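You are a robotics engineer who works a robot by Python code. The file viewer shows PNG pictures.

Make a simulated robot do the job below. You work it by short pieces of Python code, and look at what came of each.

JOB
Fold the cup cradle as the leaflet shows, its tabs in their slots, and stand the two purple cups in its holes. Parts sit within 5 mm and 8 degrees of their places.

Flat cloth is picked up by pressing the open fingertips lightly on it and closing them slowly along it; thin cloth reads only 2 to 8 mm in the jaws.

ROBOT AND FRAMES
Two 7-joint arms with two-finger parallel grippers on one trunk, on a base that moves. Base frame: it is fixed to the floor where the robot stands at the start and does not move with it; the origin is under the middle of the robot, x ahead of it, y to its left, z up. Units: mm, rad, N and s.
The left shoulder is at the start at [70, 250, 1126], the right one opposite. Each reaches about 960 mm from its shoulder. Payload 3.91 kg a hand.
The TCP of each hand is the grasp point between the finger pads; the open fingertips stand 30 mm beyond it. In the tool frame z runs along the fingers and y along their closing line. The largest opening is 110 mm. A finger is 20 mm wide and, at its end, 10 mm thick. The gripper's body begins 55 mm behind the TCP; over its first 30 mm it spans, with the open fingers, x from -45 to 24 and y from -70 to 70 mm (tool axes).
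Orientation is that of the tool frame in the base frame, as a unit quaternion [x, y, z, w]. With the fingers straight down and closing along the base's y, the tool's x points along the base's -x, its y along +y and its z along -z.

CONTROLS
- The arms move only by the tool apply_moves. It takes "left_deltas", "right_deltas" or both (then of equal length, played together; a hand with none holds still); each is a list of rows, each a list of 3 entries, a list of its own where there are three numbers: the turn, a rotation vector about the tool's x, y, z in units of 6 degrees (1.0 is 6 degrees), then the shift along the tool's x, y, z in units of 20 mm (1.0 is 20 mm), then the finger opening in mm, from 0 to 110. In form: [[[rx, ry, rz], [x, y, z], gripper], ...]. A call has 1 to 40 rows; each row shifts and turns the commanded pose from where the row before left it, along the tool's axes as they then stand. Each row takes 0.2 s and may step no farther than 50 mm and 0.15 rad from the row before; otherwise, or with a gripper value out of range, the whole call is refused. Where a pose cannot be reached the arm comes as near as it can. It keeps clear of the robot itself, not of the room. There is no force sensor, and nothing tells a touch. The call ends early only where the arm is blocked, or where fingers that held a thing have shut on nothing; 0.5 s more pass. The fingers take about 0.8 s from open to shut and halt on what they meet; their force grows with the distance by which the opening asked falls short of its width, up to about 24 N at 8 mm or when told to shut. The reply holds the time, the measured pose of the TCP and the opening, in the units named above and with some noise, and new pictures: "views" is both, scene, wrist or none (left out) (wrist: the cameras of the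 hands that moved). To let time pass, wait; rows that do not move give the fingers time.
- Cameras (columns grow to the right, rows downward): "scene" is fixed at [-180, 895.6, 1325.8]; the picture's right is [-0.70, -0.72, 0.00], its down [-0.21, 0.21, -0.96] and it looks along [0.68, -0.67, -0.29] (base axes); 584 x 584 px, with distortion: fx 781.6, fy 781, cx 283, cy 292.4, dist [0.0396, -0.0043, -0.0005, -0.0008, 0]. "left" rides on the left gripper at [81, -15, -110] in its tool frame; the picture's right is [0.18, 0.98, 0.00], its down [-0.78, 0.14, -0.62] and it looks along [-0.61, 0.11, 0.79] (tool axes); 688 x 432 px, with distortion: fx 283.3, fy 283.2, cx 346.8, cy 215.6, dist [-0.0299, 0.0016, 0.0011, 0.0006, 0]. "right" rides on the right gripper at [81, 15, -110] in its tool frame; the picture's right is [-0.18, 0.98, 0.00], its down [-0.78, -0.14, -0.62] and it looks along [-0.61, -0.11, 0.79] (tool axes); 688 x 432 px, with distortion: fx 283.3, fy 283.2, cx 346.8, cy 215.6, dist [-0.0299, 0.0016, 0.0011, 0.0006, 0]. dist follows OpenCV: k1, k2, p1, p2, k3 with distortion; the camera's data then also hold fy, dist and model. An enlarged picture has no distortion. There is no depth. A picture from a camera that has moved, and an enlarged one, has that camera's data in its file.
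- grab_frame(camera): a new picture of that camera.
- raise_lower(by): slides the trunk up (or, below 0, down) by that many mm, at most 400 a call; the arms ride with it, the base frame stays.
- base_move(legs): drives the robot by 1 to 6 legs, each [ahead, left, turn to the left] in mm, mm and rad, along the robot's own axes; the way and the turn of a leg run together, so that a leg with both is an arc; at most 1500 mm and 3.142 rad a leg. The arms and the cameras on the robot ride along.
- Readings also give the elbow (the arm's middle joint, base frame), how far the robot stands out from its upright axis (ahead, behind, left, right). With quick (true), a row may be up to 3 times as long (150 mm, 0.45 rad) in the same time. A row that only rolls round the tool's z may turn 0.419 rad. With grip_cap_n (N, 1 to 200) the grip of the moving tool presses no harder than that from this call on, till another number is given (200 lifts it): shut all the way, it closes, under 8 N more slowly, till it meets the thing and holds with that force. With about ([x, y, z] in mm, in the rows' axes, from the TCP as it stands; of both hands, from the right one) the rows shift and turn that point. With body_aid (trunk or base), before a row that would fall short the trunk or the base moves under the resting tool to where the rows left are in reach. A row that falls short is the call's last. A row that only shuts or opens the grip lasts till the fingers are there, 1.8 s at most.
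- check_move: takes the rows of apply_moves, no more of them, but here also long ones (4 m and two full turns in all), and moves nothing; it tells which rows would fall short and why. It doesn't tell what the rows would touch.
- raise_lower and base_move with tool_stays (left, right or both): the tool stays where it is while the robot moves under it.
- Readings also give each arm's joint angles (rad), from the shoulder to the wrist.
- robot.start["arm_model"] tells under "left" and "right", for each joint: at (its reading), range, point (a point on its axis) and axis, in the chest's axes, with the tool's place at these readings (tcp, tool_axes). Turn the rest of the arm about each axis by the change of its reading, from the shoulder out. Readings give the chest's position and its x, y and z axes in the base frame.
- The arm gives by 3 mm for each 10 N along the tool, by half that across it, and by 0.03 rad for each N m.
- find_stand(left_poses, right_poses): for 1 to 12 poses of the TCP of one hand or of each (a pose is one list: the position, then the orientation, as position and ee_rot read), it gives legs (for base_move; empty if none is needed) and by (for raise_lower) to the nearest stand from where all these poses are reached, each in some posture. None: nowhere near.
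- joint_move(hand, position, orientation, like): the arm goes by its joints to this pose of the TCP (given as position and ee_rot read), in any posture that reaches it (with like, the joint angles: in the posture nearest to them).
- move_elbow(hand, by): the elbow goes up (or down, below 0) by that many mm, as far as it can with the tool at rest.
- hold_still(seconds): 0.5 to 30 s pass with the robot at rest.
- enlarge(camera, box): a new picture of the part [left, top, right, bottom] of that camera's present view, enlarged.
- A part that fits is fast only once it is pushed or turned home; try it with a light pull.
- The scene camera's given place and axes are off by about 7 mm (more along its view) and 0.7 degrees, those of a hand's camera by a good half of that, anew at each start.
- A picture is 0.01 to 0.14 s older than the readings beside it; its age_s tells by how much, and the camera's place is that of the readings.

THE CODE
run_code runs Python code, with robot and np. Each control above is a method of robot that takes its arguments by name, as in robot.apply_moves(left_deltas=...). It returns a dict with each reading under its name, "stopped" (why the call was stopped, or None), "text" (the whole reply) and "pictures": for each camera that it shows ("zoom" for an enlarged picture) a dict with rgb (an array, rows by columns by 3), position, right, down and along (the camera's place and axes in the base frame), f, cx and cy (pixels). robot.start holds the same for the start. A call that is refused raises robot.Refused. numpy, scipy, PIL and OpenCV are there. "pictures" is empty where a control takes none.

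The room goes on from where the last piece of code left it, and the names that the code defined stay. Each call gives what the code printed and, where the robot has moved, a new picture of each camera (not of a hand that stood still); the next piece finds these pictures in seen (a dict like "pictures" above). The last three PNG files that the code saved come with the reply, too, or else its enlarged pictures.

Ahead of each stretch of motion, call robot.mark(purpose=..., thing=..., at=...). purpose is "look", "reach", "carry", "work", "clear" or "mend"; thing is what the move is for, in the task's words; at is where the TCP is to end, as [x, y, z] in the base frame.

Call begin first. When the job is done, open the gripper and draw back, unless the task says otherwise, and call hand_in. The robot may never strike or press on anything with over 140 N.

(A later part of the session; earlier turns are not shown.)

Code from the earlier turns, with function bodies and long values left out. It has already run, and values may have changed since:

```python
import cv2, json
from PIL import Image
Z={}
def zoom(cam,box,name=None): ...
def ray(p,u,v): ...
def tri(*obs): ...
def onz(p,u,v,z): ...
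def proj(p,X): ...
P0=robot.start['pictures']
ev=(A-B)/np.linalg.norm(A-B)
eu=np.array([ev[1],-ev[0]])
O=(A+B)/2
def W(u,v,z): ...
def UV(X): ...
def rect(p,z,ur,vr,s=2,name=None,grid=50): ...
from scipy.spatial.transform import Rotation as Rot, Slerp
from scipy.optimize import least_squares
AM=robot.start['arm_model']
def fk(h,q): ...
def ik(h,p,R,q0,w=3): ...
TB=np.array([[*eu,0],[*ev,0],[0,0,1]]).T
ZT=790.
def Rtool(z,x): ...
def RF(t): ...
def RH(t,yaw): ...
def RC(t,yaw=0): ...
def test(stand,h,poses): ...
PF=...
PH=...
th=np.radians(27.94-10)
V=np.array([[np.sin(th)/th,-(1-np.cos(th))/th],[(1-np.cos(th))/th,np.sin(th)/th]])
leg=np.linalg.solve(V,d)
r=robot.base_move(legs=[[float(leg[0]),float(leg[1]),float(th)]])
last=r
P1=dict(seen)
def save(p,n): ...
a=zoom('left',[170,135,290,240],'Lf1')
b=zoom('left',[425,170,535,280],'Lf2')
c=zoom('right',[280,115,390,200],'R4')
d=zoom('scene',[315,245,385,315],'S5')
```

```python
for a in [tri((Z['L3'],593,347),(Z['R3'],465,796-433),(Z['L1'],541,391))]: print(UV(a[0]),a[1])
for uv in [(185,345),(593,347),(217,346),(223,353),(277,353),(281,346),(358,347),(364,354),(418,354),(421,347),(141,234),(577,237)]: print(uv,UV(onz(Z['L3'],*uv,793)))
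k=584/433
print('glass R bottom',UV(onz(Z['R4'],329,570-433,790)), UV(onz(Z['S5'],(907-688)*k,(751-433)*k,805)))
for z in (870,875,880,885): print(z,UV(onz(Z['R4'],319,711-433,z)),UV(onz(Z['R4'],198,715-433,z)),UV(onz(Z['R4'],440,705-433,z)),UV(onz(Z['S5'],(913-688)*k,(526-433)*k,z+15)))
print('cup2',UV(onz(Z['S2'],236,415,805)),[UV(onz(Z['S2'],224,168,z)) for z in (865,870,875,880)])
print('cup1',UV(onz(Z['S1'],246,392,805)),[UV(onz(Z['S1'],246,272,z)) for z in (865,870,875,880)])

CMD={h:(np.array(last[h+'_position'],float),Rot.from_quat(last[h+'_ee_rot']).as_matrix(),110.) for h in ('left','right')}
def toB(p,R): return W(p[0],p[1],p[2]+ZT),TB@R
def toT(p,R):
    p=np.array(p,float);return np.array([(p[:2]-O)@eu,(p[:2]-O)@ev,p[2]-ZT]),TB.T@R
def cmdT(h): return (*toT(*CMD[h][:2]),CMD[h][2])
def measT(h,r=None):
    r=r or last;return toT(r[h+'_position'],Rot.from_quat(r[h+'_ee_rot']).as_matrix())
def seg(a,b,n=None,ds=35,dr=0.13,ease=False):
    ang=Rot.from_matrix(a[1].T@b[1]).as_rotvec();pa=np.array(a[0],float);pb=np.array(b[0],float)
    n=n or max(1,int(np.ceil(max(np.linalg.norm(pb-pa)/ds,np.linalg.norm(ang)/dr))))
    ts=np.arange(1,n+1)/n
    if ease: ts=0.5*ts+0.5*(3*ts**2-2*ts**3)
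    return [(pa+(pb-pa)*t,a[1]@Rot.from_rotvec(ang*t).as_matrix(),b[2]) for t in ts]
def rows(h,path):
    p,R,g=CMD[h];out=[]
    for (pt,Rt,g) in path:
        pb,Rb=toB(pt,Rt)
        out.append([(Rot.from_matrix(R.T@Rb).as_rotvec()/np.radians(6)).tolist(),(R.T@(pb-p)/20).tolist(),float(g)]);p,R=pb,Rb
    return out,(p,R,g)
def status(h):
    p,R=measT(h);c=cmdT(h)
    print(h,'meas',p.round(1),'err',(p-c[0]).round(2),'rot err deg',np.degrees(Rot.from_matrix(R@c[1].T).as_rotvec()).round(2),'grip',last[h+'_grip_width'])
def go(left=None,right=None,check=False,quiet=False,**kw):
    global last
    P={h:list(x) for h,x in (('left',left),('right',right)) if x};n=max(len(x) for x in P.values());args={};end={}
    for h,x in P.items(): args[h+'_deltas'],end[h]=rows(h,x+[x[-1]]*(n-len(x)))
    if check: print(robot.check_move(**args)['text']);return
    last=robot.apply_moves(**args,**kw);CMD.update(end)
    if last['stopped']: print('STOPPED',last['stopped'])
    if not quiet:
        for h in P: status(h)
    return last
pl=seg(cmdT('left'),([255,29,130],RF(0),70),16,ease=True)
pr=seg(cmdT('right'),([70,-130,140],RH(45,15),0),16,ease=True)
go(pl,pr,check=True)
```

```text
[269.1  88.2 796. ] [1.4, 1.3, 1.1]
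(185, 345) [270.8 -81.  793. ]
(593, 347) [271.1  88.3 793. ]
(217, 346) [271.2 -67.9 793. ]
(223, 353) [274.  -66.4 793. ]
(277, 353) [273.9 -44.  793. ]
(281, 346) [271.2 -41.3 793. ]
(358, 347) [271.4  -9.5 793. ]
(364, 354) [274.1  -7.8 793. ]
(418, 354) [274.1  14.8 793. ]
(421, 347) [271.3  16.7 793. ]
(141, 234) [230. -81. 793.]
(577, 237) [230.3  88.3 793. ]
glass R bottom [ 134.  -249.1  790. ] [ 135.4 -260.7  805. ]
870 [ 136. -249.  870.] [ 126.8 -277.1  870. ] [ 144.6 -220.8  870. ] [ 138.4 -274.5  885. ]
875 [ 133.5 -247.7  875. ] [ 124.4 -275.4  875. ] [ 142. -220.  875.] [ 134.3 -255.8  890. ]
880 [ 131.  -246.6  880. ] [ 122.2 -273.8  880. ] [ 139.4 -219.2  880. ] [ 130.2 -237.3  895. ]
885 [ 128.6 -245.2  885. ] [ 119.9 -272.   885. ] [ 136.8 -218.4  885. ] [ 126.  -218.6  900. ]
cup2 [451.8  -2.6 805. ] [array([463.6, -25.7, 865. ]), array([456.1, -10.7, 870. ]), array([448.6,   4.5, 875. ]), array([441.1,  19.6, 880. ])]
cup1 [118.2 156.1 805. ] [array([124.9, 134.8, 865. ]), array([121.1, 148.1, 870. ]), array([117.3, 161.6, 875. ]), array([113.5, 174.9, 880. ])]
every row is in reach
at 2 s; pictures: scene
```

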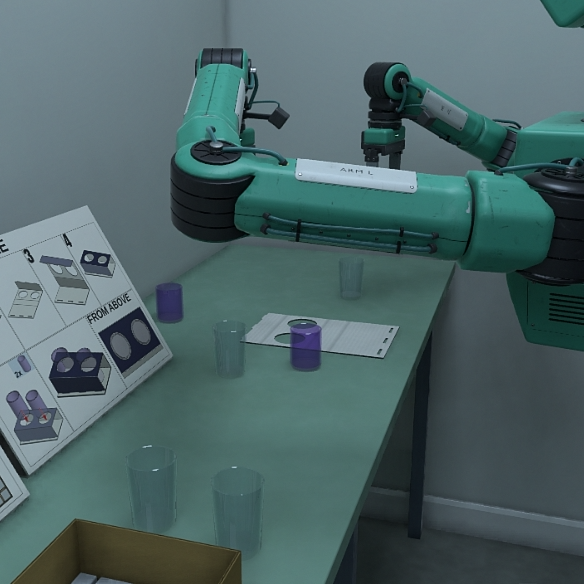

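```python
for nm,uv in (('G1',(503,261)),):
    o,d=ray(Z[nm],*uv);X=o+d*(-283.3-o[1])/d[1];print('cube',X.round(),proj(Z[nm],P0['right']['position']),proj(Z[nm],[495,-298,1068.5+55]))
pl=seg(cmdT('left'),([247,62,105],RF(-4),66),16,ease=True)
pr=seg(cmdT('right'),([143,-100,105],RH(40,0),104),16,ease=True)
go(pl,pr,check=True)
robot.mark(purpose='reach',thing='cup cradle',at=W(247,62,895).tolist())
go(pl,pr);print(last['text'])
```

```text
cube [ 406. -283. 1199.] [[483.57789193 298.9529675 ]] [[339.83250593 394.56552267]]
every row is in reach
left meas [248.   60.6 104.1] err [ 1.03 -1.35 -0.9 ] rot err deg [0.   0.01 0.15] grip 66.1
right meas [ 145.4 -100.7  107. ] err [ 2.38 -0.66  2.  ] rot err deg [-0.08  0.14 -0.03] grip 104.1
t: 6.7
left_position: [851.5, -35.6, 894.1]
left_ee_rot: [0.857, -0.514, -0.018, 0.03]
left_grip_width: 66.1
left_joint angles: [1.529, 0.227, -1.613, 1.346, -1.534, 1.529, -0.278]
left_elbow: [589.1, 225.8, 1108.6]
right_position: [836.4, -226.2, 897.0]
right_ee_rot: [0.485, 0.805, 0.175, -0.293]
right_grip_width: 104.1
right_joint angles: [1.178, 0.93, -1.26, 1.784, -1.22, 1.208, -1.026]
right_elbow: [712.1, -658.8, 1034.9]
left joints allow a turn about the tool's z of: [2.618, -3.316]
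right joints allow a turn about the tool's z of: [4.189, -1.92]
trunk travel left (down, up): [-561.0, 379.0]
robot x, y, heading: [245.4, -222.4, 0.308]
stands out: [702.0, 290.0, 390.0, 641.0]
chest position: [251.9, -223.8, 1126.2]
chest axes: [[0.9514, 0.308, -0.0043], [-0.308, 0.9514, 0.0011], [0.0045, 0.0003, 1.0]]
at 7 s; pictures: scene, right, left
```

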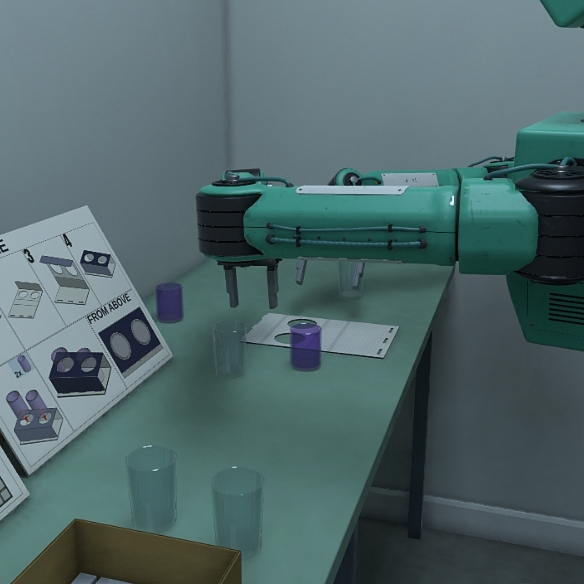

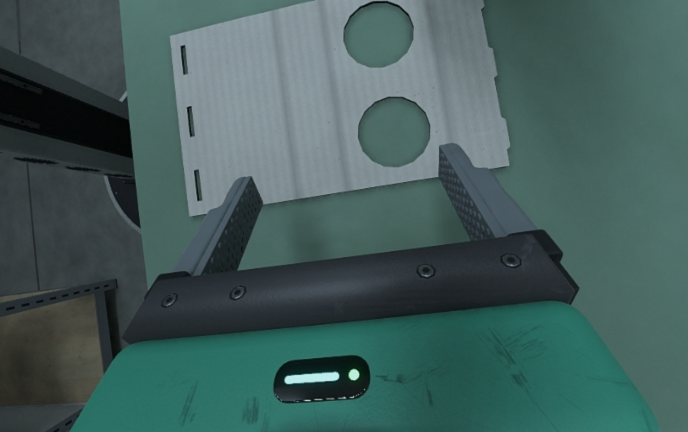

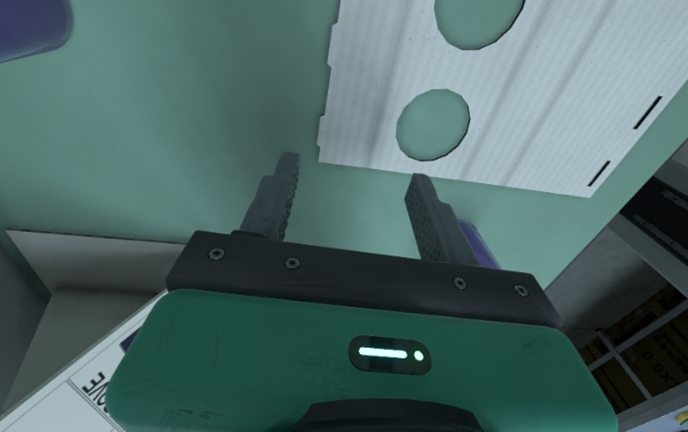

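```python
P2=dict(seen)
a=zoom('left',[300,0,688,240],'L6');b=zoom('right',[150,0,530,235],'R6')
save(np.vstack([a['rgb'],b['rgb']]),'a.png')
save(zoom('scene',[205,240,305,340],'S6'),'b.png')
save(zoom('scene',[280,230,380,330],'S7'),'c.png')
ms=[robot.grab_frame(camera='scene') for i in range(4)]
print(ms[0]['text'])
for m in ms:
    if 'left_position' in m: print(measT('left',m)[0].round(1),measT('right',m)[0].round(1))
```

```text
taken
at 7 s; pictures: a.png, b.png, c.png
```

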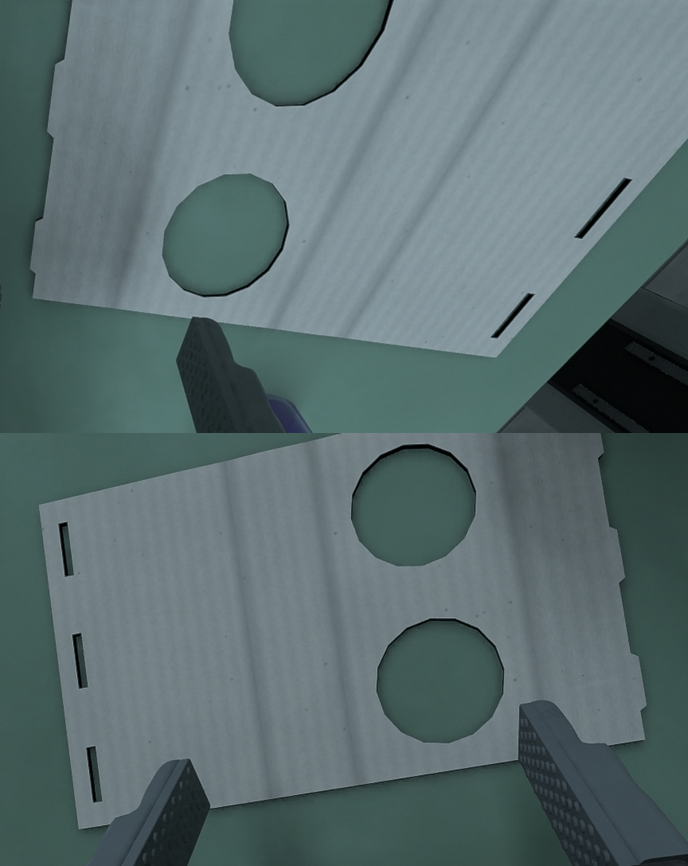

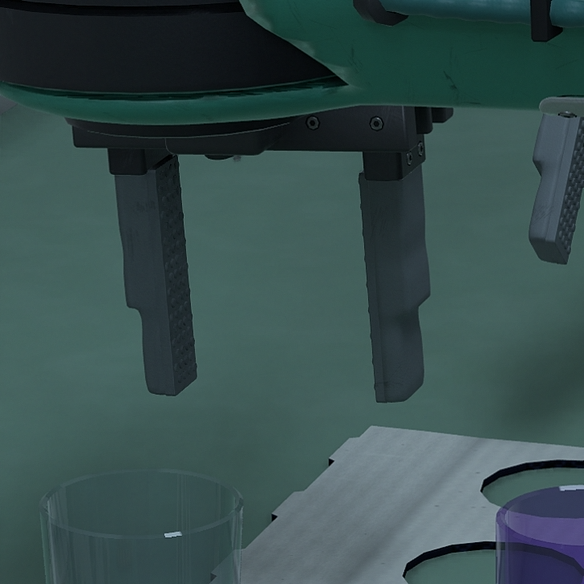

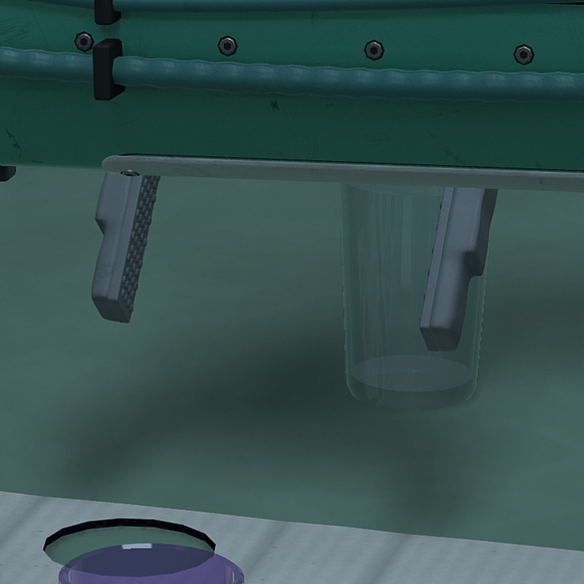

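```python
obs=[('L1',0,327,55),('L1',1,117,143),('L1',2,541,391),('R1',0,295,85),('R1',1,46,235),('L3',3,185,345),('L3',2,593,347),('R3',2,465,363),('L6',2,33,297),('L6',0,496,357),('R6',0,39,72),('R6',1,79,395),('R6',3,644,307),('S4',0,427,421),('S4',1,543,193),('S3',2,35,336),('S3',3,245,131)]
def camM(p):
    M=np.array([p['right'],p['down'],p['along']]).T;U,s,Vt=np.linalg.svd(M);return U@Vt
MNT={}
for h in ('left','right'):
    Rt=Rot.from_quat(robot.start[h+'_ee_rot']).as_matrix();MNT[h]=(Rt.T@(P0[h]['position']-robot.start[h+'_position']),Rt.T@camM(P0[h]))
print(MNT)
def toolfromcam(h,p):
    Rt=camM(p)@MNT[h][1].T;return p['position']-Rt@MNT[h][0],Rt
fobs=[('Lf1','left','Lf1',(10,-55,30),473,53),('Lf1','left','Lf1',(-10,-55,30),473,178),('Lf2','left','Lf2',(10,55,30),216,37),('Lf2','left','Lf2',(-10,55,30),172,135),
('R6','right','R6',(10,-52,30),189,326),('R6','right','R6',(-10,-52,30),210,372),('R6','right','R6',(10,52,30),520,271),('R6','right','R6',(-10,52,30),519,328),
('S6','left','L6',(-10,-33,30),176,396),('S6','left','L6',(10,-33,30),197,377),('S6','left','L6',(-10,33,30),376,402),('S7','right','R6',(10,52,30),121,305),('S7','right','R6',(-10,52,30),130,321),('S7','right','R6',(10,-52,30),419,329)]
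def corr(p,e):
    M=camM(p);M2=M@Rot.from_rotvec(np.radians(e[3:])).as_matrix();q=dict(p)
    q['position']=p['position']+M@e[:3];q['right'],q['down'],q['along']=M2.T;return q
def res(x,show=False):
    E={'L':x[0:6],'R':x[6:12],'S':x[12:18]};u0,v0,yw,z,L,Wd=x[18:24];out=[]
    c,s=np.cos(np.radians(yw)),np.sin(np.radians(yw))
    for n,i,a,b in obs:
        uu=L*(i>1);vv=Wd/2*(1 if i%2==0 else -1);X=W(u0+c*uu-s*vv,v0+s*uu+c*vv,z)
        p=corr(Z[n],E[n[0]]);D=np.linalg.norm(X-p['position']);e=(proj(p,X)[0]-[a,b])*((X-p['position'])@p['along'])/p['f']
        if show: print(n,i,e.round(1))
        out+=list(e/(0.4 if n[0]=='S' else 0.3+D/700))
    for n,h,m,pt,a,b in fobs:
        t,R=toolfromcam(h,Z[m]);X=t+R@pt;p=corr(Z[n],E[n[0]]);e=(proj(p,X)[0]-[a,b])*((X-p['position'])@p['along'])/p['f']
        if show: print(n,pt,e.round(1))
        out+=list(e/0.5)
    out+=list(x[:18]/np.array([2.5,2.5,3,.3,.3,.3]*2+[5,5,10,.6,.6,.6]))
    return np.array(out)
s=least_squares(res,np.r_[np.zeros(18),0,0,0,793,271,170]);res(s.x,True)
print(s.x.round(2));print(np.sqrt(np.diag(np.linalg.inv(s.jac.T@s.jac))).round(2))
EC={'left':s.x[:6],'right':s.x[6:12],'scene':s.x[12:18]};BA=s.x[18:].copy()
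```

```text
{'left': (array([  80.65308764,  -15.51727655, -110.77036419]), array([[ 0.17747824, -0.77468663, -0.60692842],
       [ 0.98412206,  0.14114403,  0.10762037],
       [ 0.00229226, -0.61639192,  0.78743619]])), 'right': (array([  81.12363798,   14.8       , -111.73797636]), array([[-0.17743094, -0.77521369, -0.60626891],
       [ 0.98413252, -0.14051818, -0.10834126],
       [-0.00120418, -0.61587204,  0.78784528]]))}
L1 0 [-0.4  1. ]
L1 1 [1.6 0.5]
L1 2 [-0.6  0.7]
R1 0 [0.1 0.6]
R1 1 [ 1.1 -0.2]
L3 3 [-0.1 -1.4]
L3 2 [-1.4 -1.5]
R3 2 [-0.3  0.3]
L6 2 [-0.7  0.6]
L6 0 [0.5 0.6]
R6 0 [-0.3 -0.2]
R6 1 [-0.7  0.5]
R6 3 [1.  0.2]
S4 0 [0.  0.1]
S4 1 [ 0.2 -0.2]
S3 2 [0.1 0.6]
S3 3 [-0.   0.2]
Lf1 (10, -55, 30) [ 0.1 -0.1]
Lf1 (-10, -55, 30) [0.2 0.1]
Lf2 (10, 55, 30) [ 0.4 -0.7]
Lf2 (-10, 55, 30) [-0.3  0.4]
R6 (10, -52, 30) [ 0.3 -0.6]
R6 (-10, -52, 30) [0.7 0.5]
R6 (10, 52, 30) [-0.6 -0.2]
R6 (-10, 52, 30) [-0.8 -0.2]
S6 (-10, -33, 30) [ 0.4 -0.7]
S6 (10, -33, 30) [ 0.8 -0.8]
S6 (-10, 33, 30) [-0.5 -0.8]
S7 (10, 52, 30) [-1.  -0.7]
S7 (-10, 52, 30) [0.3 1.8]
S7 (10, -52, 30) [-0.3  0.1]
[-3.7300e+00  3.4000e-01 -6.6700e+00 -4.0000e-02  8.0000e-02 -3.0000e-02
 -1.0000e-01 -5.9000e-01  1.4700e+00 -3.0000e-01  2.8000e-01  1.0000e-02
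  2.5600e+00 -9.7900e+00  2.0950e+01 -6.3000e-01 -4.0000e-02  2.3000e-01
 -2.9200e+00  1.9000e+00  1.0000e-02  8.0283e+02  2.6804e+02  1.6579e+02]
[0.41 0.49 0.55 0.12 0.08 0.1  0.44 0.5  0.52 0.13 0.09 0.11 3.05 2.73
 2.64 0.1  0.12 0.08 0.41 0.44 0.09 0.31 0.48 0.49]
at 7 s; pictures: none, as the robot has not moved
```

```python
np.set_printoptions(suppress=True,linewidth=150)
f0=list(fobs)
for lab,ff in (('nofinger',[]),('handonly',f0[:8]),('sceneonly',f0[8:])):
    fobs=ff;s2=least_squares(res,s.x);print(lab,round(s2.cost,1),s2.x.round(1),np.sqrt(np.diag(np.linalg.inv(s2.jac.T@s2.jac)))[18:].round(1))
for tip in (27,28.5,30,31.5,33):
    fobs=[(n,h,m,(pt[0],pt[1],tip),a,b) for n,h,m,pt,a,b in f0];s2=least_squares(res,s.x);print(tip,round(s2.cost,1),s2.x.round(1))
fobs=f0
for h,n in (('left','L6'),('right','R6')): 
    t,R=toolfromcam(h,Z[n]);print(h,t-last[h+'_position'])
```

```text
nofinger 9.8 [ -4.8   1.5  -6.    0.2   0.2   0.1   1.3   1.4   0.8  -0.    0.1  -0.1   0.   -2.4  13.9  -0.4   0.    0.   -3.5   1.9   0.1 801.8 269.1 167.2] [0.9 0.7 0.1 1.4 0.6 0.7]
handonly 18.1 [ -3.9   0.7  -5.9   0.1   0.1   0.1  -0.2  -0.2   2.4  -0.1   0.3  -0.1   1.5  -2.9  15.3  -0.5  -0.    0.   -3.9   2.3   0.1 800.9 268.8 166.4] [0.5 0.5 0.1 0.6 0.6 0.5]
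sceneonly 32.0 [ -4.8   1.3  -6.9   0.    0.2   0.    1.4   0.7   0.1  -0.2   0.1   0.    2.1  -9.1  20.5  -0.6  -0.    0.2  -2.9   1.8   0.  803.1 268.3 166.5] [0.5 0.6 0.1 0.4 0.5 0.6]
27 47.1 [ -3.6   2.2  -9.1  -0.    0.   -0.1   0.4   1.4  -1.1  -0.2   0.1   0.1   0.4 -11.8  16.9  -0.6   0.1   0.2  -3.3   1.1  -0.  805.2 268.6 166.8]
28.5 43.9 [ -3.7   1.3  -7.9  -0.    0.1  -0.1   0.1   0.4   0.2  -0.2   0.2   0.    1.5 -10.8  18.9  -0.6   0.    0.2  -3.1   1.5  -0.  804.  268.3 166.3]
30 42.9 [ -3.7   0.3  -6.7  -0.    0.1  -0.   -0.1  -0.6   1.5  -0.3   0.3   0.    2.6  -9.8  21.   -0.6  -0.    0.2  -2.9   1.9   0.  802.8 268.  165.8]
31.5 44.3 [ -3.8  -0.6  -5.4  -0.1   0.1  -0.   -0.3  -1.6   2.7  -0.3   0.4  -0.    3.6  -8.8  23.   -0.7  -0.1   0.2  -2.7   2.3   0.  801.7 267.8 165.3]
33 48.0 [ -3.9  -1.5  -4.2  -0.1   0.1   0.   -0.6  -2.6   4.   -0.4   0.4  -0.1   4.7  -7.8  25.   -0.7  -0.1   0.2  -2.5   2.7   0.  800.5 267.5 164.8]
left [ 0.17840558 -1.19092753  0.84814686]
right [-1.70679916 -0.15230134 -2.70291076]
at 7 s; pictures: none, as the robot has not moved
```

```python
MNT['left']=(np.array([81,-15,-110.]),MNT['left'][1]);MNT['right']=(np.array([81,15,-110.]),MNT['right'][1])
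for h in ('left','right'):
    print(h,'cmd',cmdT(h)[0].round(1),'meas',measT(h)[0].round(1))
    for i in range(4):
        p=robot.grab_frame(camera=h)['pictures'][h];print(toT(*toolfromcam(h,p))[0].round(2),p['along'])
    for PP,rr in ((P0,robot.start),(P1,r),(P2,last)):
        print('  diff',(toolfromcam(h,PP[h])[0]-rr[h+'_position']).round(1))
s=least_squares(res,s.x);print(s.cost,s.x.round(1))
```

```text
left cmd [247.  62. 105.] meas [248.   60.6 104.1]
[248.2   59.86 105.68] [-0.4287  0.4575 -0.7791]
[248.2   59.86 105.68] [-0.4287  0.4575 -0.7791]
[248.2   59.86 105.68] [-0.4287  0.4575 -0.7791]
[248.2   59.86 105.68] [-0.4287  0.4575 -0.7791]
  diff [ 0.3 -0.5  0.8]
  diff [ 1.4 -0.8  1.5]
  diff [ 0.5 -0.6  1.6]
right cmd [ 143. -100.  105.] meas [ 145.4 -100.7  107. ]
[ 143.6  -101.02  105.71] [-0.1176 -0.0135 -0.9929]
[ 143.6  -101.02  105.71] [-0.1176 -0.0135 -0.9929]
[ 143.6  -101.02  105.71] [-0.1176 -0.0135 -0.9929]
[ 143.6  -101.02  105.71] [-0.1176 -0.0135 -0.9929]
  diff [-0.1 -0.2  1.7]
  diff [ 1.4  0.5 -0.1]
  diff [-1.4 -1.2 -1.3]
35.37576157973092 [ -4.3   1.1  -7.5  -0.    0.1  -0.   -0.2   0.6   0.2  -0.2   0.2   0.   -1.2  -8.1  16.   -0.5   0.1   0.2  -3.3   1.7  -0.  803.7 268.7 166.6]
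at 7 s; pictures: none, as the robot has not moved
```

```python
EC={'left':s.x[:6],'right':s.x[6:12],'scene':s.x[12:18]};BA=s.x[18:].copy();SX=s.x.copy()
O0=O.copy();O=O0+BA[0]*eu+BA[1]*ev;ZT=800.;SX[18:20]=0
def C(n): return corr(Z[n],EC[{'L':'left','R':'right','S':'scene'}[n[0]]])
rect(C('R6'),803.7,(-10,285),(-95,95),4,'a.png')
rect(C('L6'),803.7,(-10,285),(-95,95),4,'b.png');
```

```text
at 7 s; pictures: a.png, b.png
```

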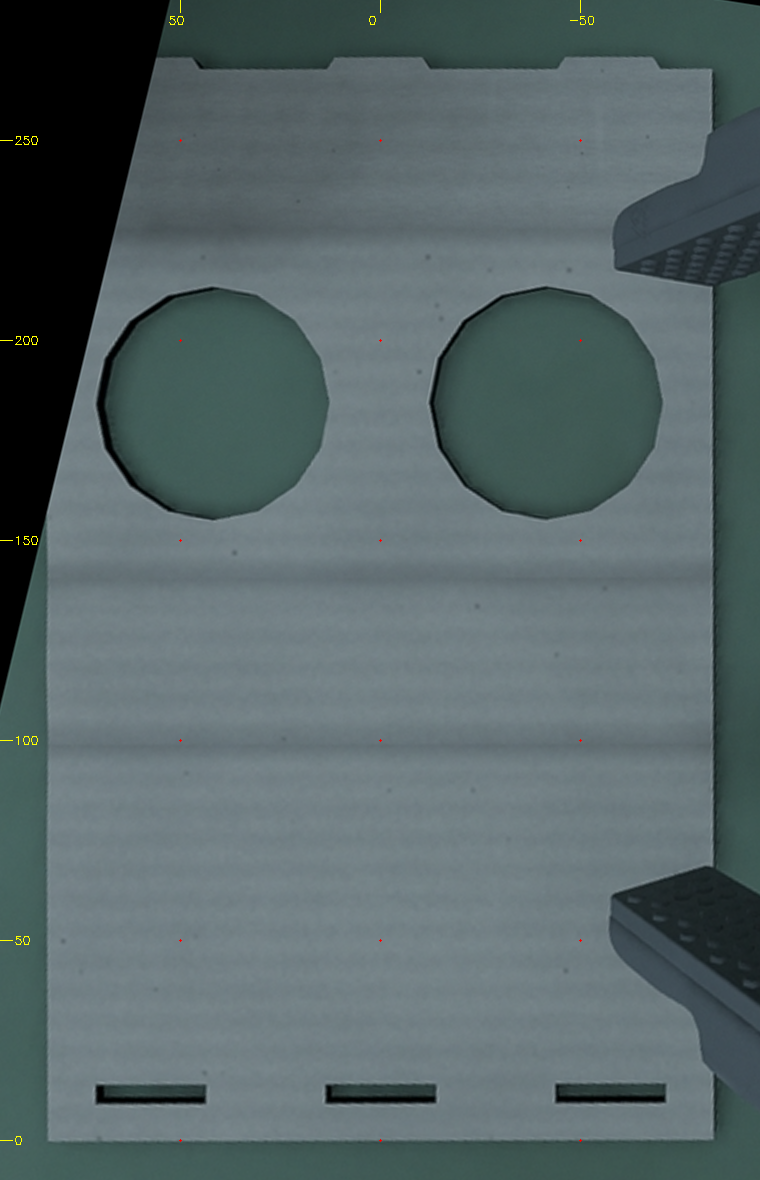

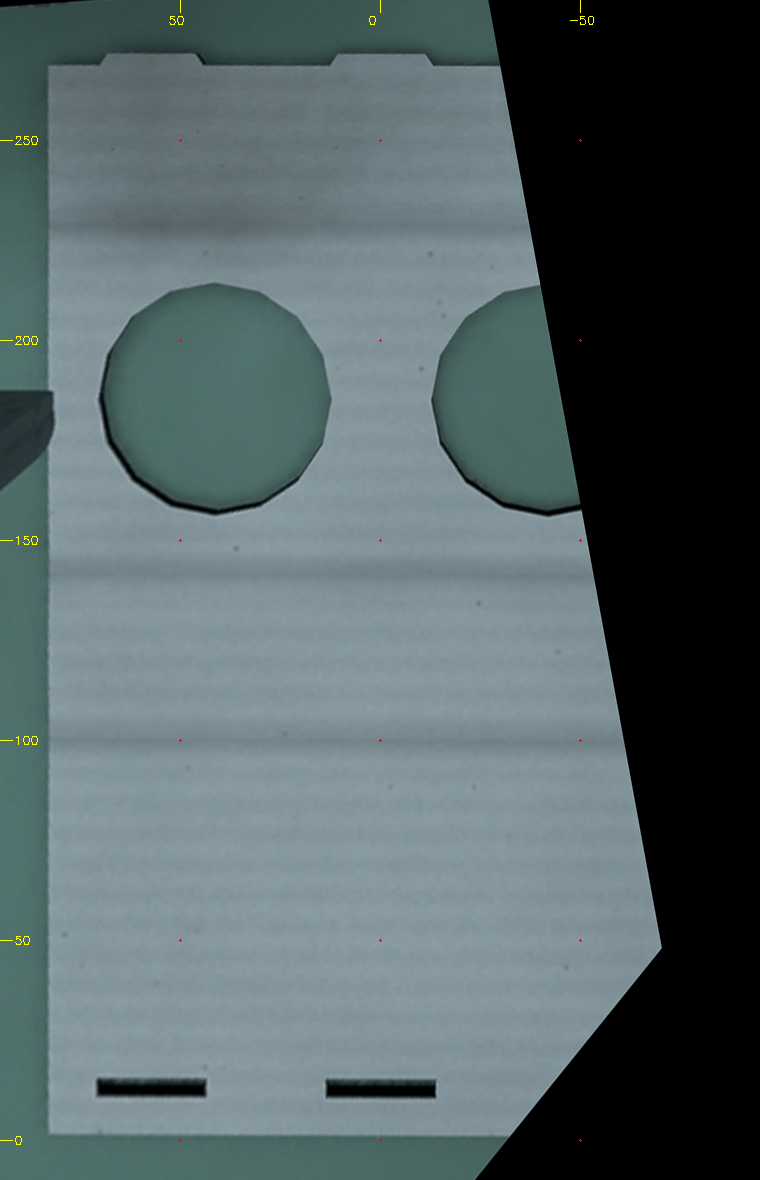

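```python
def Ffar(u,z,t,g,v=58.5):
    R=RF(t);return (np.array([u,v,z])-R@[0,-g/2,30],R,g)
def Hpose(u,z,g,t=40,v=-76):
    R=RH(t,0);return (np.array([u,v,z])-R@[-10,0,30],R,g)
def true(h):
    p=robot.grab_frame(camera=h)['pictures'][h];t,R=toT(*toolfromcam(h,p));c=cmdT(h)
    print(h,'cam-tcp',t.round(1),'minus cmd',(t-c[0]).round(1));return t,R
pl=seg(cmdT('left'),Ffar(275,3,-5,66),7,ease=True)
a=Hpose(130,9,104)
pr=seg(cmdT('right'),a,4,ease=True)+seg(a,Hpose(130,-1.5,104),3)
robot.mark(purpose='reach',thing='cup cradle',at=toB(*pl[-1][:2])[0].tolist())
go(pl,pr);true('left');true('right')
save(zoom('scene',[215,285,295,365],'S8'),'a.png')
save(zoom('left',[240,105,380,200],'L8'),'b.png')
save(zoom('right',[200,110,520,260],'R8'),'c.png')
```

```text
left meas [243.9  58.3  38.1] err [-0.8  -0.15  2.34] rot err deg [ 0.01  0.09 -0.01] grip 66.1
right meas [132.6 -87.5  33.4] err [2.62 0.13 5.49] rot err deg [ 0.15 -0.17 -0.31] grip 103.8
left cam-tcp [244.   57.8  37.7] minus cmd [-0.8 -0.7  1.9]
right cam-tcp [129.5 -89.6  31.5] minus cmd [-0.5 -2.   3.6]
at 8 s; pictures: scene, right, left, a.png, b.png, c.png
```

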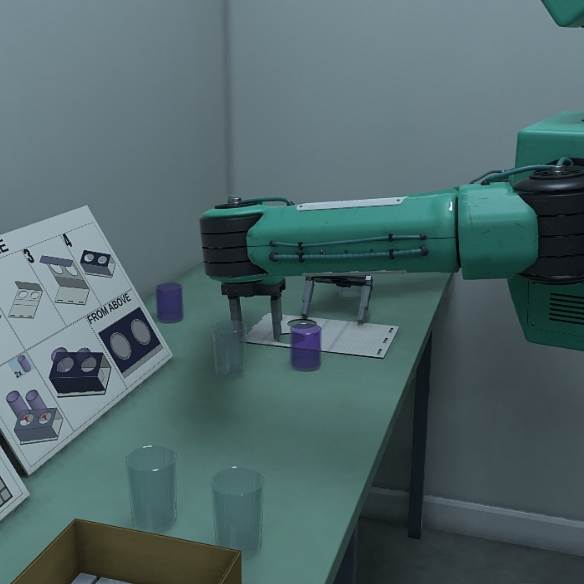

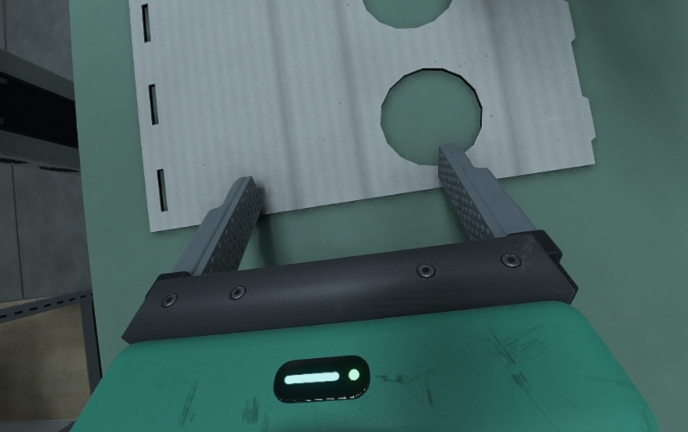

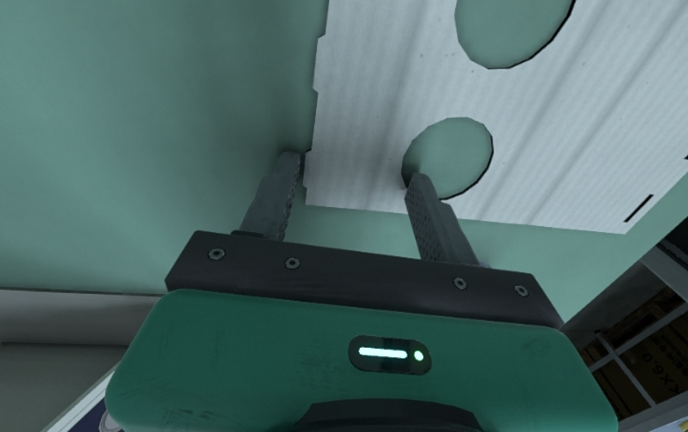

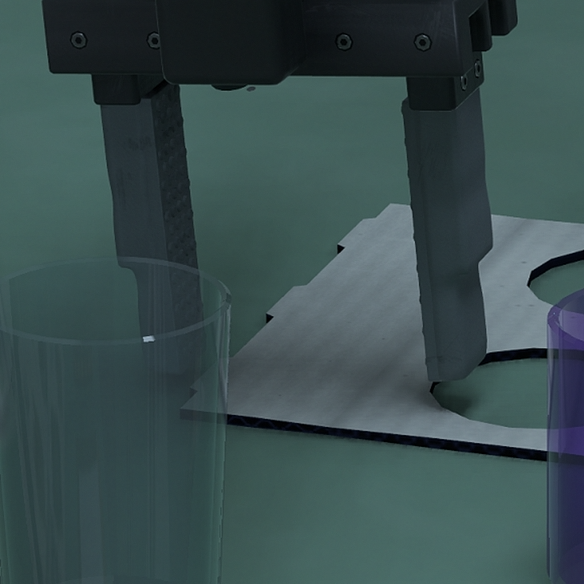

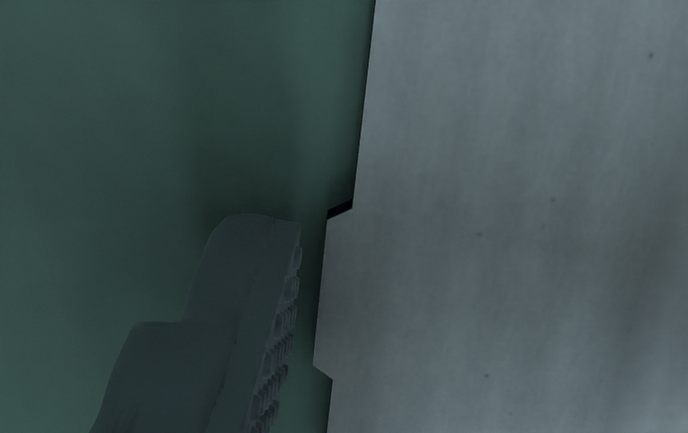

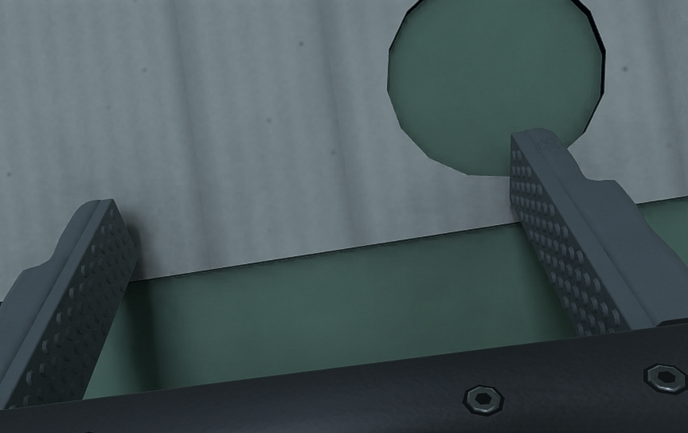

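```python
pl=[Ffar(275,-0.5,-5,66),Ffar(274.5,-2.6,-5,66),Ffar(271.5,-2.6,-5,66),Ffar(268.8,-2.4,-5,66)]
pr=[Hpose(130,-3.5,104,v=-75.5)]
robot.mark(purpose='work',thing='cup cradle',at=toB(*pl[-1][:2])[0].tolist())
go(pl,pr);true('left');true('right')
save(zoom('scene',[215,285,295,365],'S8'),'a.png')
save(zoom('left',[240,105,380,200],'L8'),'b.png')
save(zoom('right',[200,110,520,260],'R9'),'c.png')
```

```text
left meas [240.3  56.9  34.1] err [ 1.78 -1.63  3.74] rot err deg [-0.12 -0.79  0.15] grip 67.3
right meas [132.6 -87.5  33.3] err [ 2.62 -0.37  7.39] rot err deg [ 0.19 -0.03 -0.26] grip 103.8
left cam-tcp [239.7  57.7  34.4] minus cmd [ 1.1 -0.8  4. ]
right cam-tcp [129.6 -89.6  31.3] minus cmd [-0.4 -2.5  5.4]
at 10 s; pictures: scene, left, a.png, b.png, c.png
```

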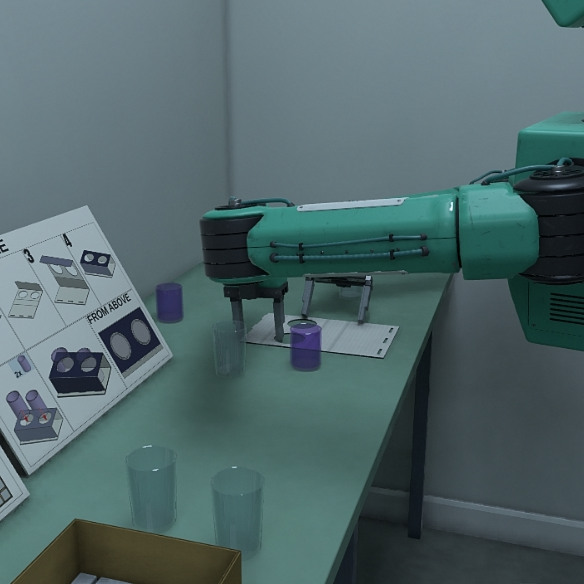

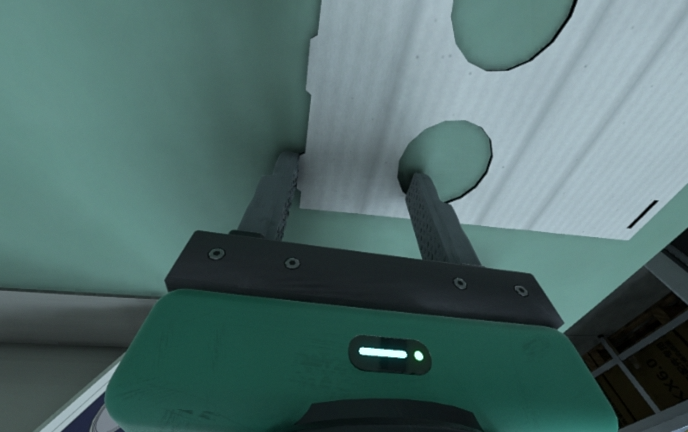

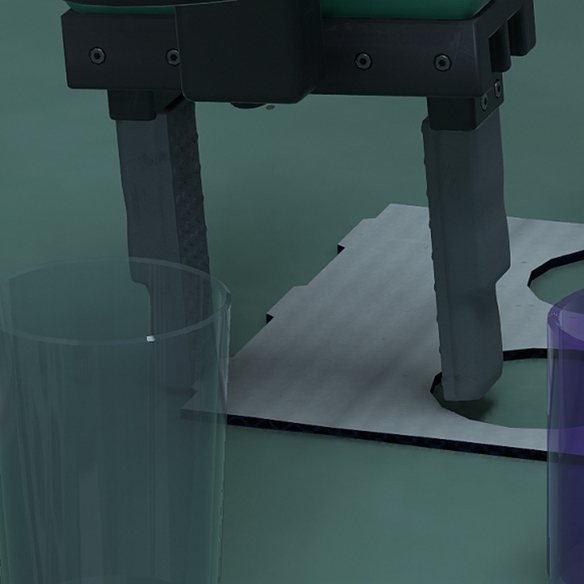

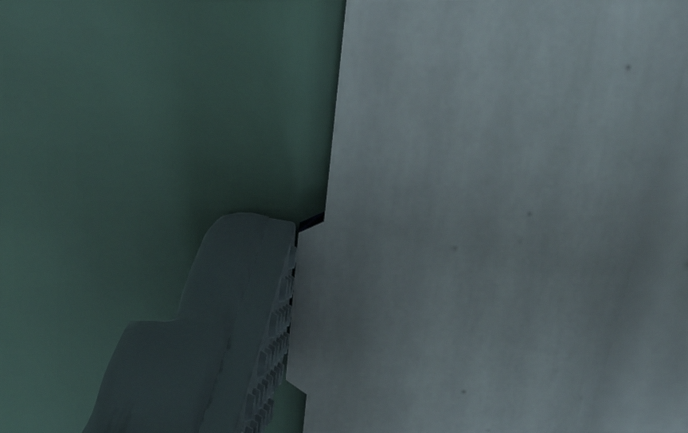

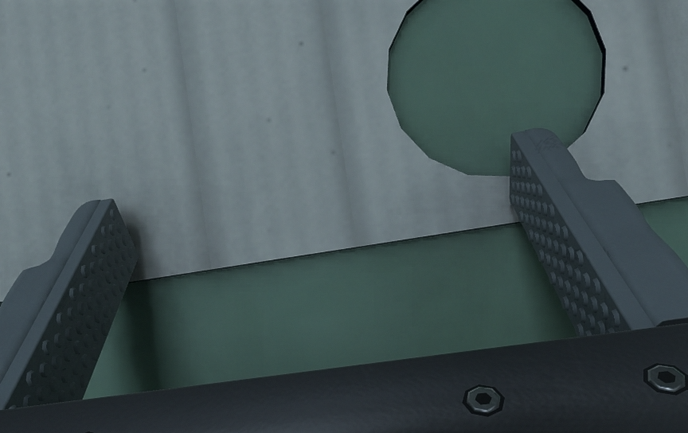

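```python
def arc3(th,t,g=66,r=41.0,off=-1.7):
    a=np.radians(th);return Ffar(227.8+r*np.cos(a)-off*np.sin(a),1.8+r*np.sin(a)+off*np.cos(a),t,g)
pl=[arc3(th,-5+0.4*th) for th in (1,6,13,21,29,37,45)]
robot.mark(purpose='work',thing='cup cradle',at=toB(*pl[-1][:2])[0].tolist())
go(pl);true('left');true('right')
save(zoom('scene',[215,270,325,380],'S8'),'a.png')
save(zoom('left',[240,105,380,200],'L8'),'b.png')
```

```text
left meas [219.2  58.   50.7] err [ 0.1 -0.5 -0.7] rot err deg [ 0.09  0.18 -0.1 ] grip 66.0
left cam-tcp [218.2  58.3  51.1] minus cmd [-0.9 -0.2 -0.3]
right cam-tcp [130.9 -88.2  32.4] minus cmd [ 0.9 -1.   6.5]
at 12 s; pictures: scene, left, a.png, b.png
```

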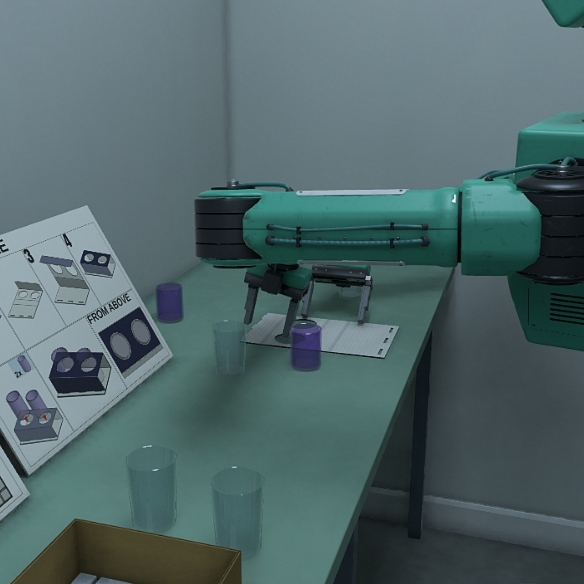

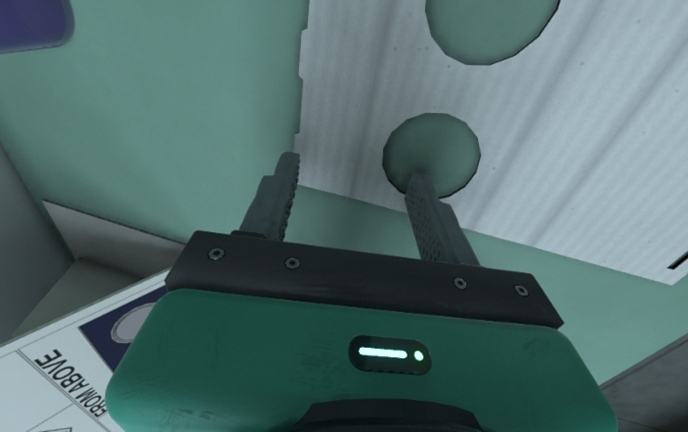

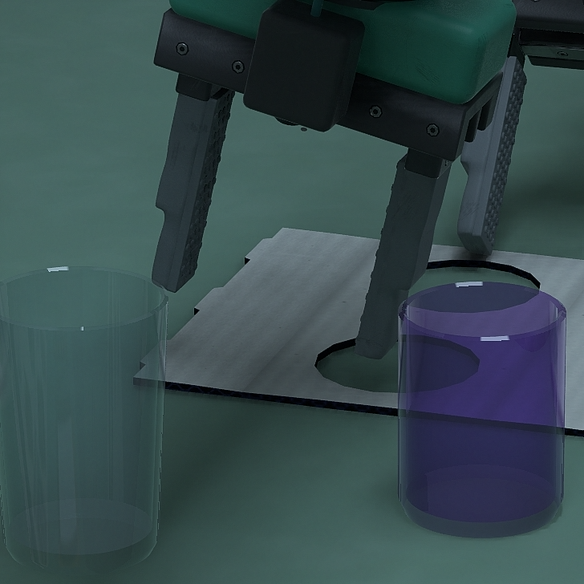

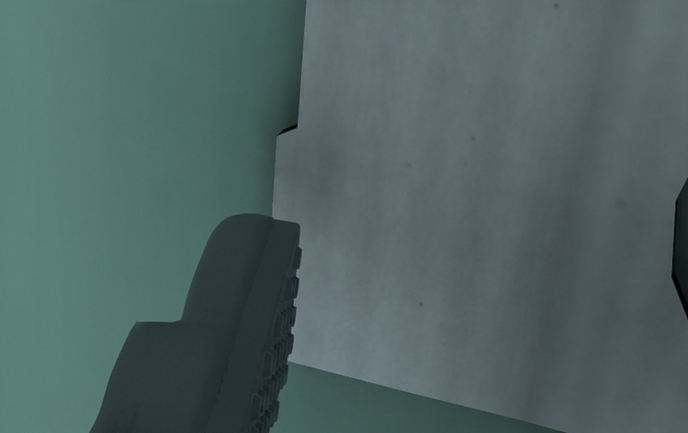

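```python
p=zoom('scene',[235,295,315,375],'S9')
g0=cv2.cvtColor(Z['S3']['rgb'],cv2.COLOR_RGB2GRAY);g1=cv2.cvtColor(p['rgb'],cv2.COLOR_RGB2GRAY)
save(cv2.resize(np.dstack([g0,g1,g1])[100:420,0:420],None,fx=2.5,fy=2.5,interpolation=cv2.INTER_CUBIC),'a.png')
```

```text
at 12 s; pictures: a.png
```

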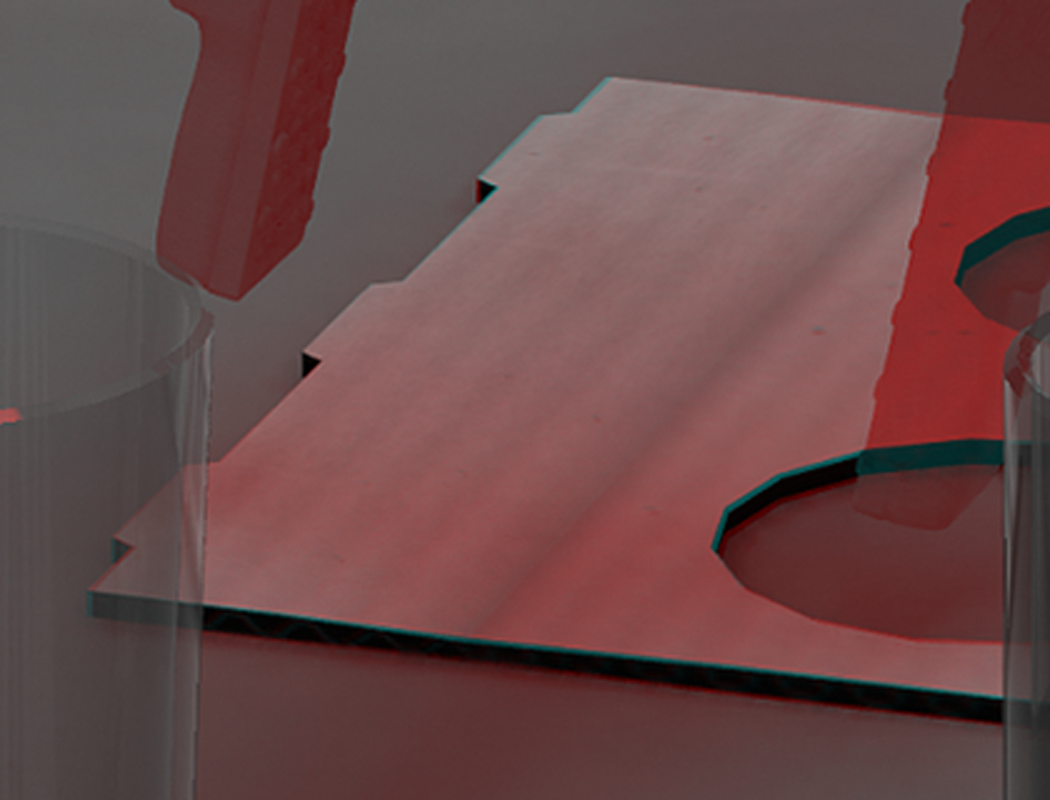

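```python
a=Ffar(272,9,-1,76,29.5)
pl=seg(cmdT('left'),a,3)+[Ffar(272,2,-1,76,29.5),Ffar(271,-1.2,-1,76,29.5),Ffar(267,-1.2,-1,76,29.5),Ffar(262.8,-1.0,-1,76,29.5)]
pr=[Hpose(130,-5.5,104,v=-75.2)]
robot.mark(purpose='mend',thing='cup cradle',at=toB(*pl[-1][:2])[0].tolist())
go(pl,pr)
def look(sb=[215,285,295,365],lb=[230,105,370,200]):
    a=zoom('scene',sb,'S')['rgb'];b=zoom('left',lb,'L')['rgb']
    return np.hstack([a,np.vstack([b,np.zeros((584-b.shape[0],688,3),np.uint8)])])
i1=look()
go([Ffar(262.6,1.5,-0.5,76,29.5),Ffar(262.5,4,0.5,76,29.5)])
i2=look()
save(i1,'a.png');save(i2,'b.png')
```

```text
left meas [230.   28.7  30.9] err [ 4.7  -0.79  1.24] rot err deg [-0.02 -0.74  0.05] grip 77.8
right meas [132.7 -87.1  33.2] err [ 2.72 -0.27  9.29] rot err deg [ 0.4  -0.04  0.12] grip 103.8
left meas [226.9  30.5  32.5] err [ 2.66  0.99 -1.17] rot err deg [ 0.16 -0.21 -0.05] grip 77.7
at 15 s; pictures: scene, left, a.png, b.png
```

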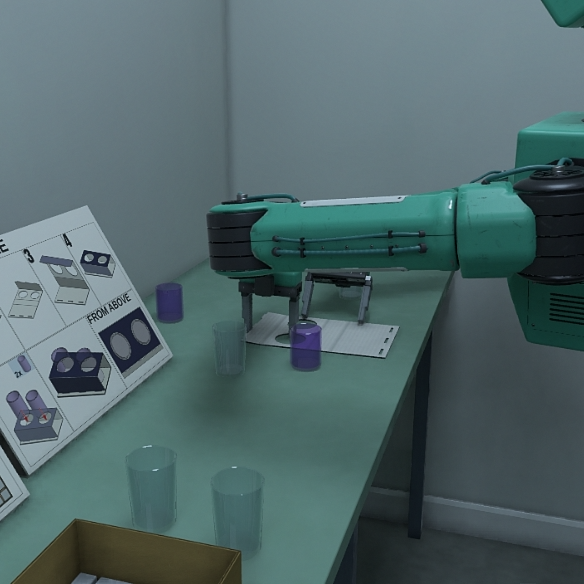

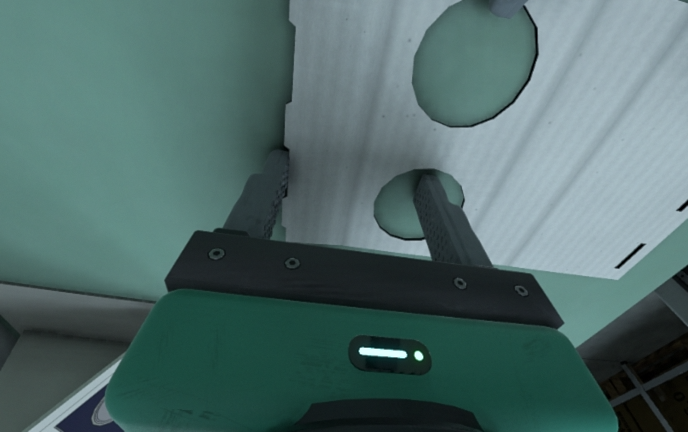

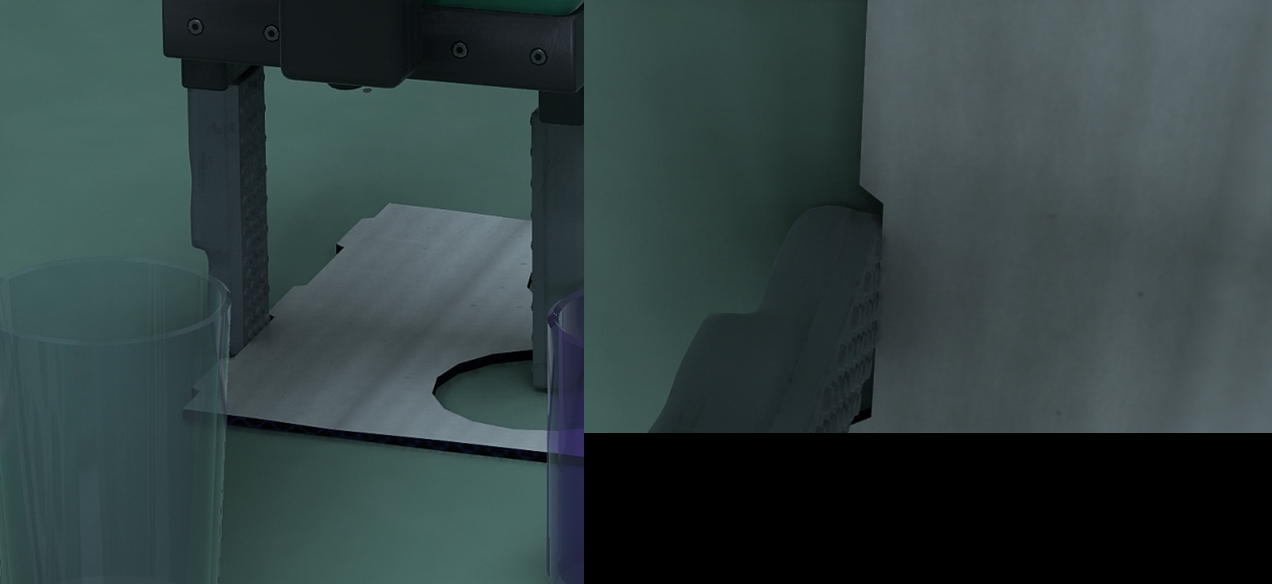

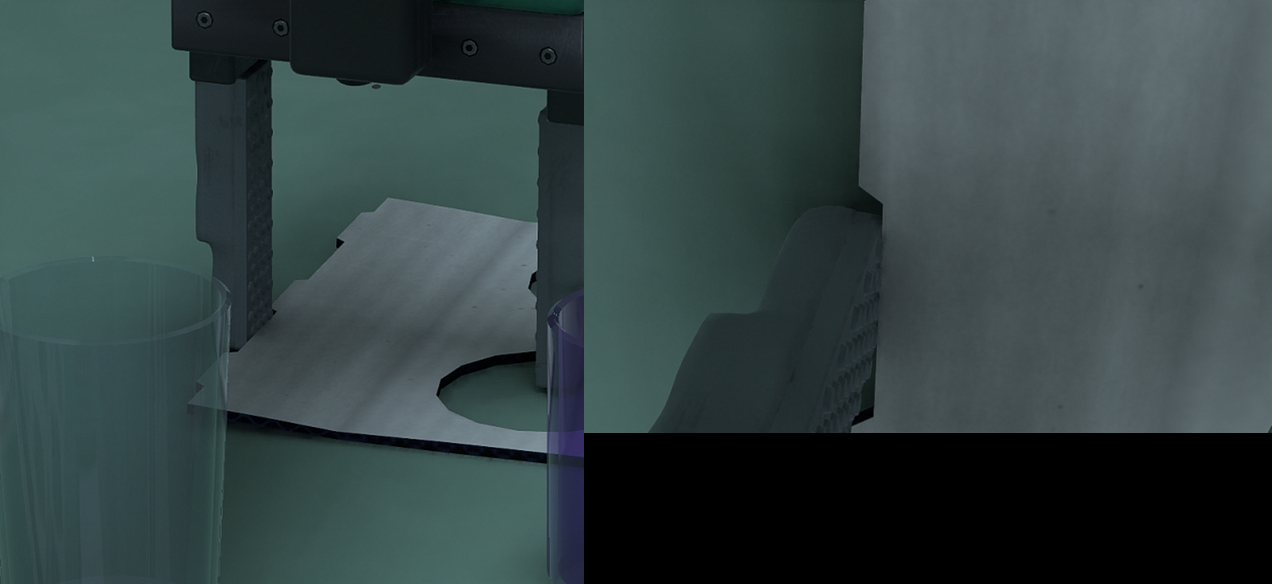

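```python
def arc3(th,t,r,g=76):
    a=np.radians(th);return Ffar(226.3+r*np.cos(a),1.2+r*np.sin(a),t,g,29.5)
pl=[arc3(th,0.42*th-1.5,r) for th,r in ((10,35.8),(17,35.4),(24,35.1))]
robot.mark(purpose='work',thing='cup cradle',at=toB(*pl[-1][:2])[0].tolist())
go(pl);save(look(),'a.png')
```

```text
left meas [220.6  29.9  38.3] err [ 4.26  0.38 -1.17] rot err deg [ 0.13 -0.16  0.49] grip 78.3
at 16 s; pictures: scene, left, a.png
```

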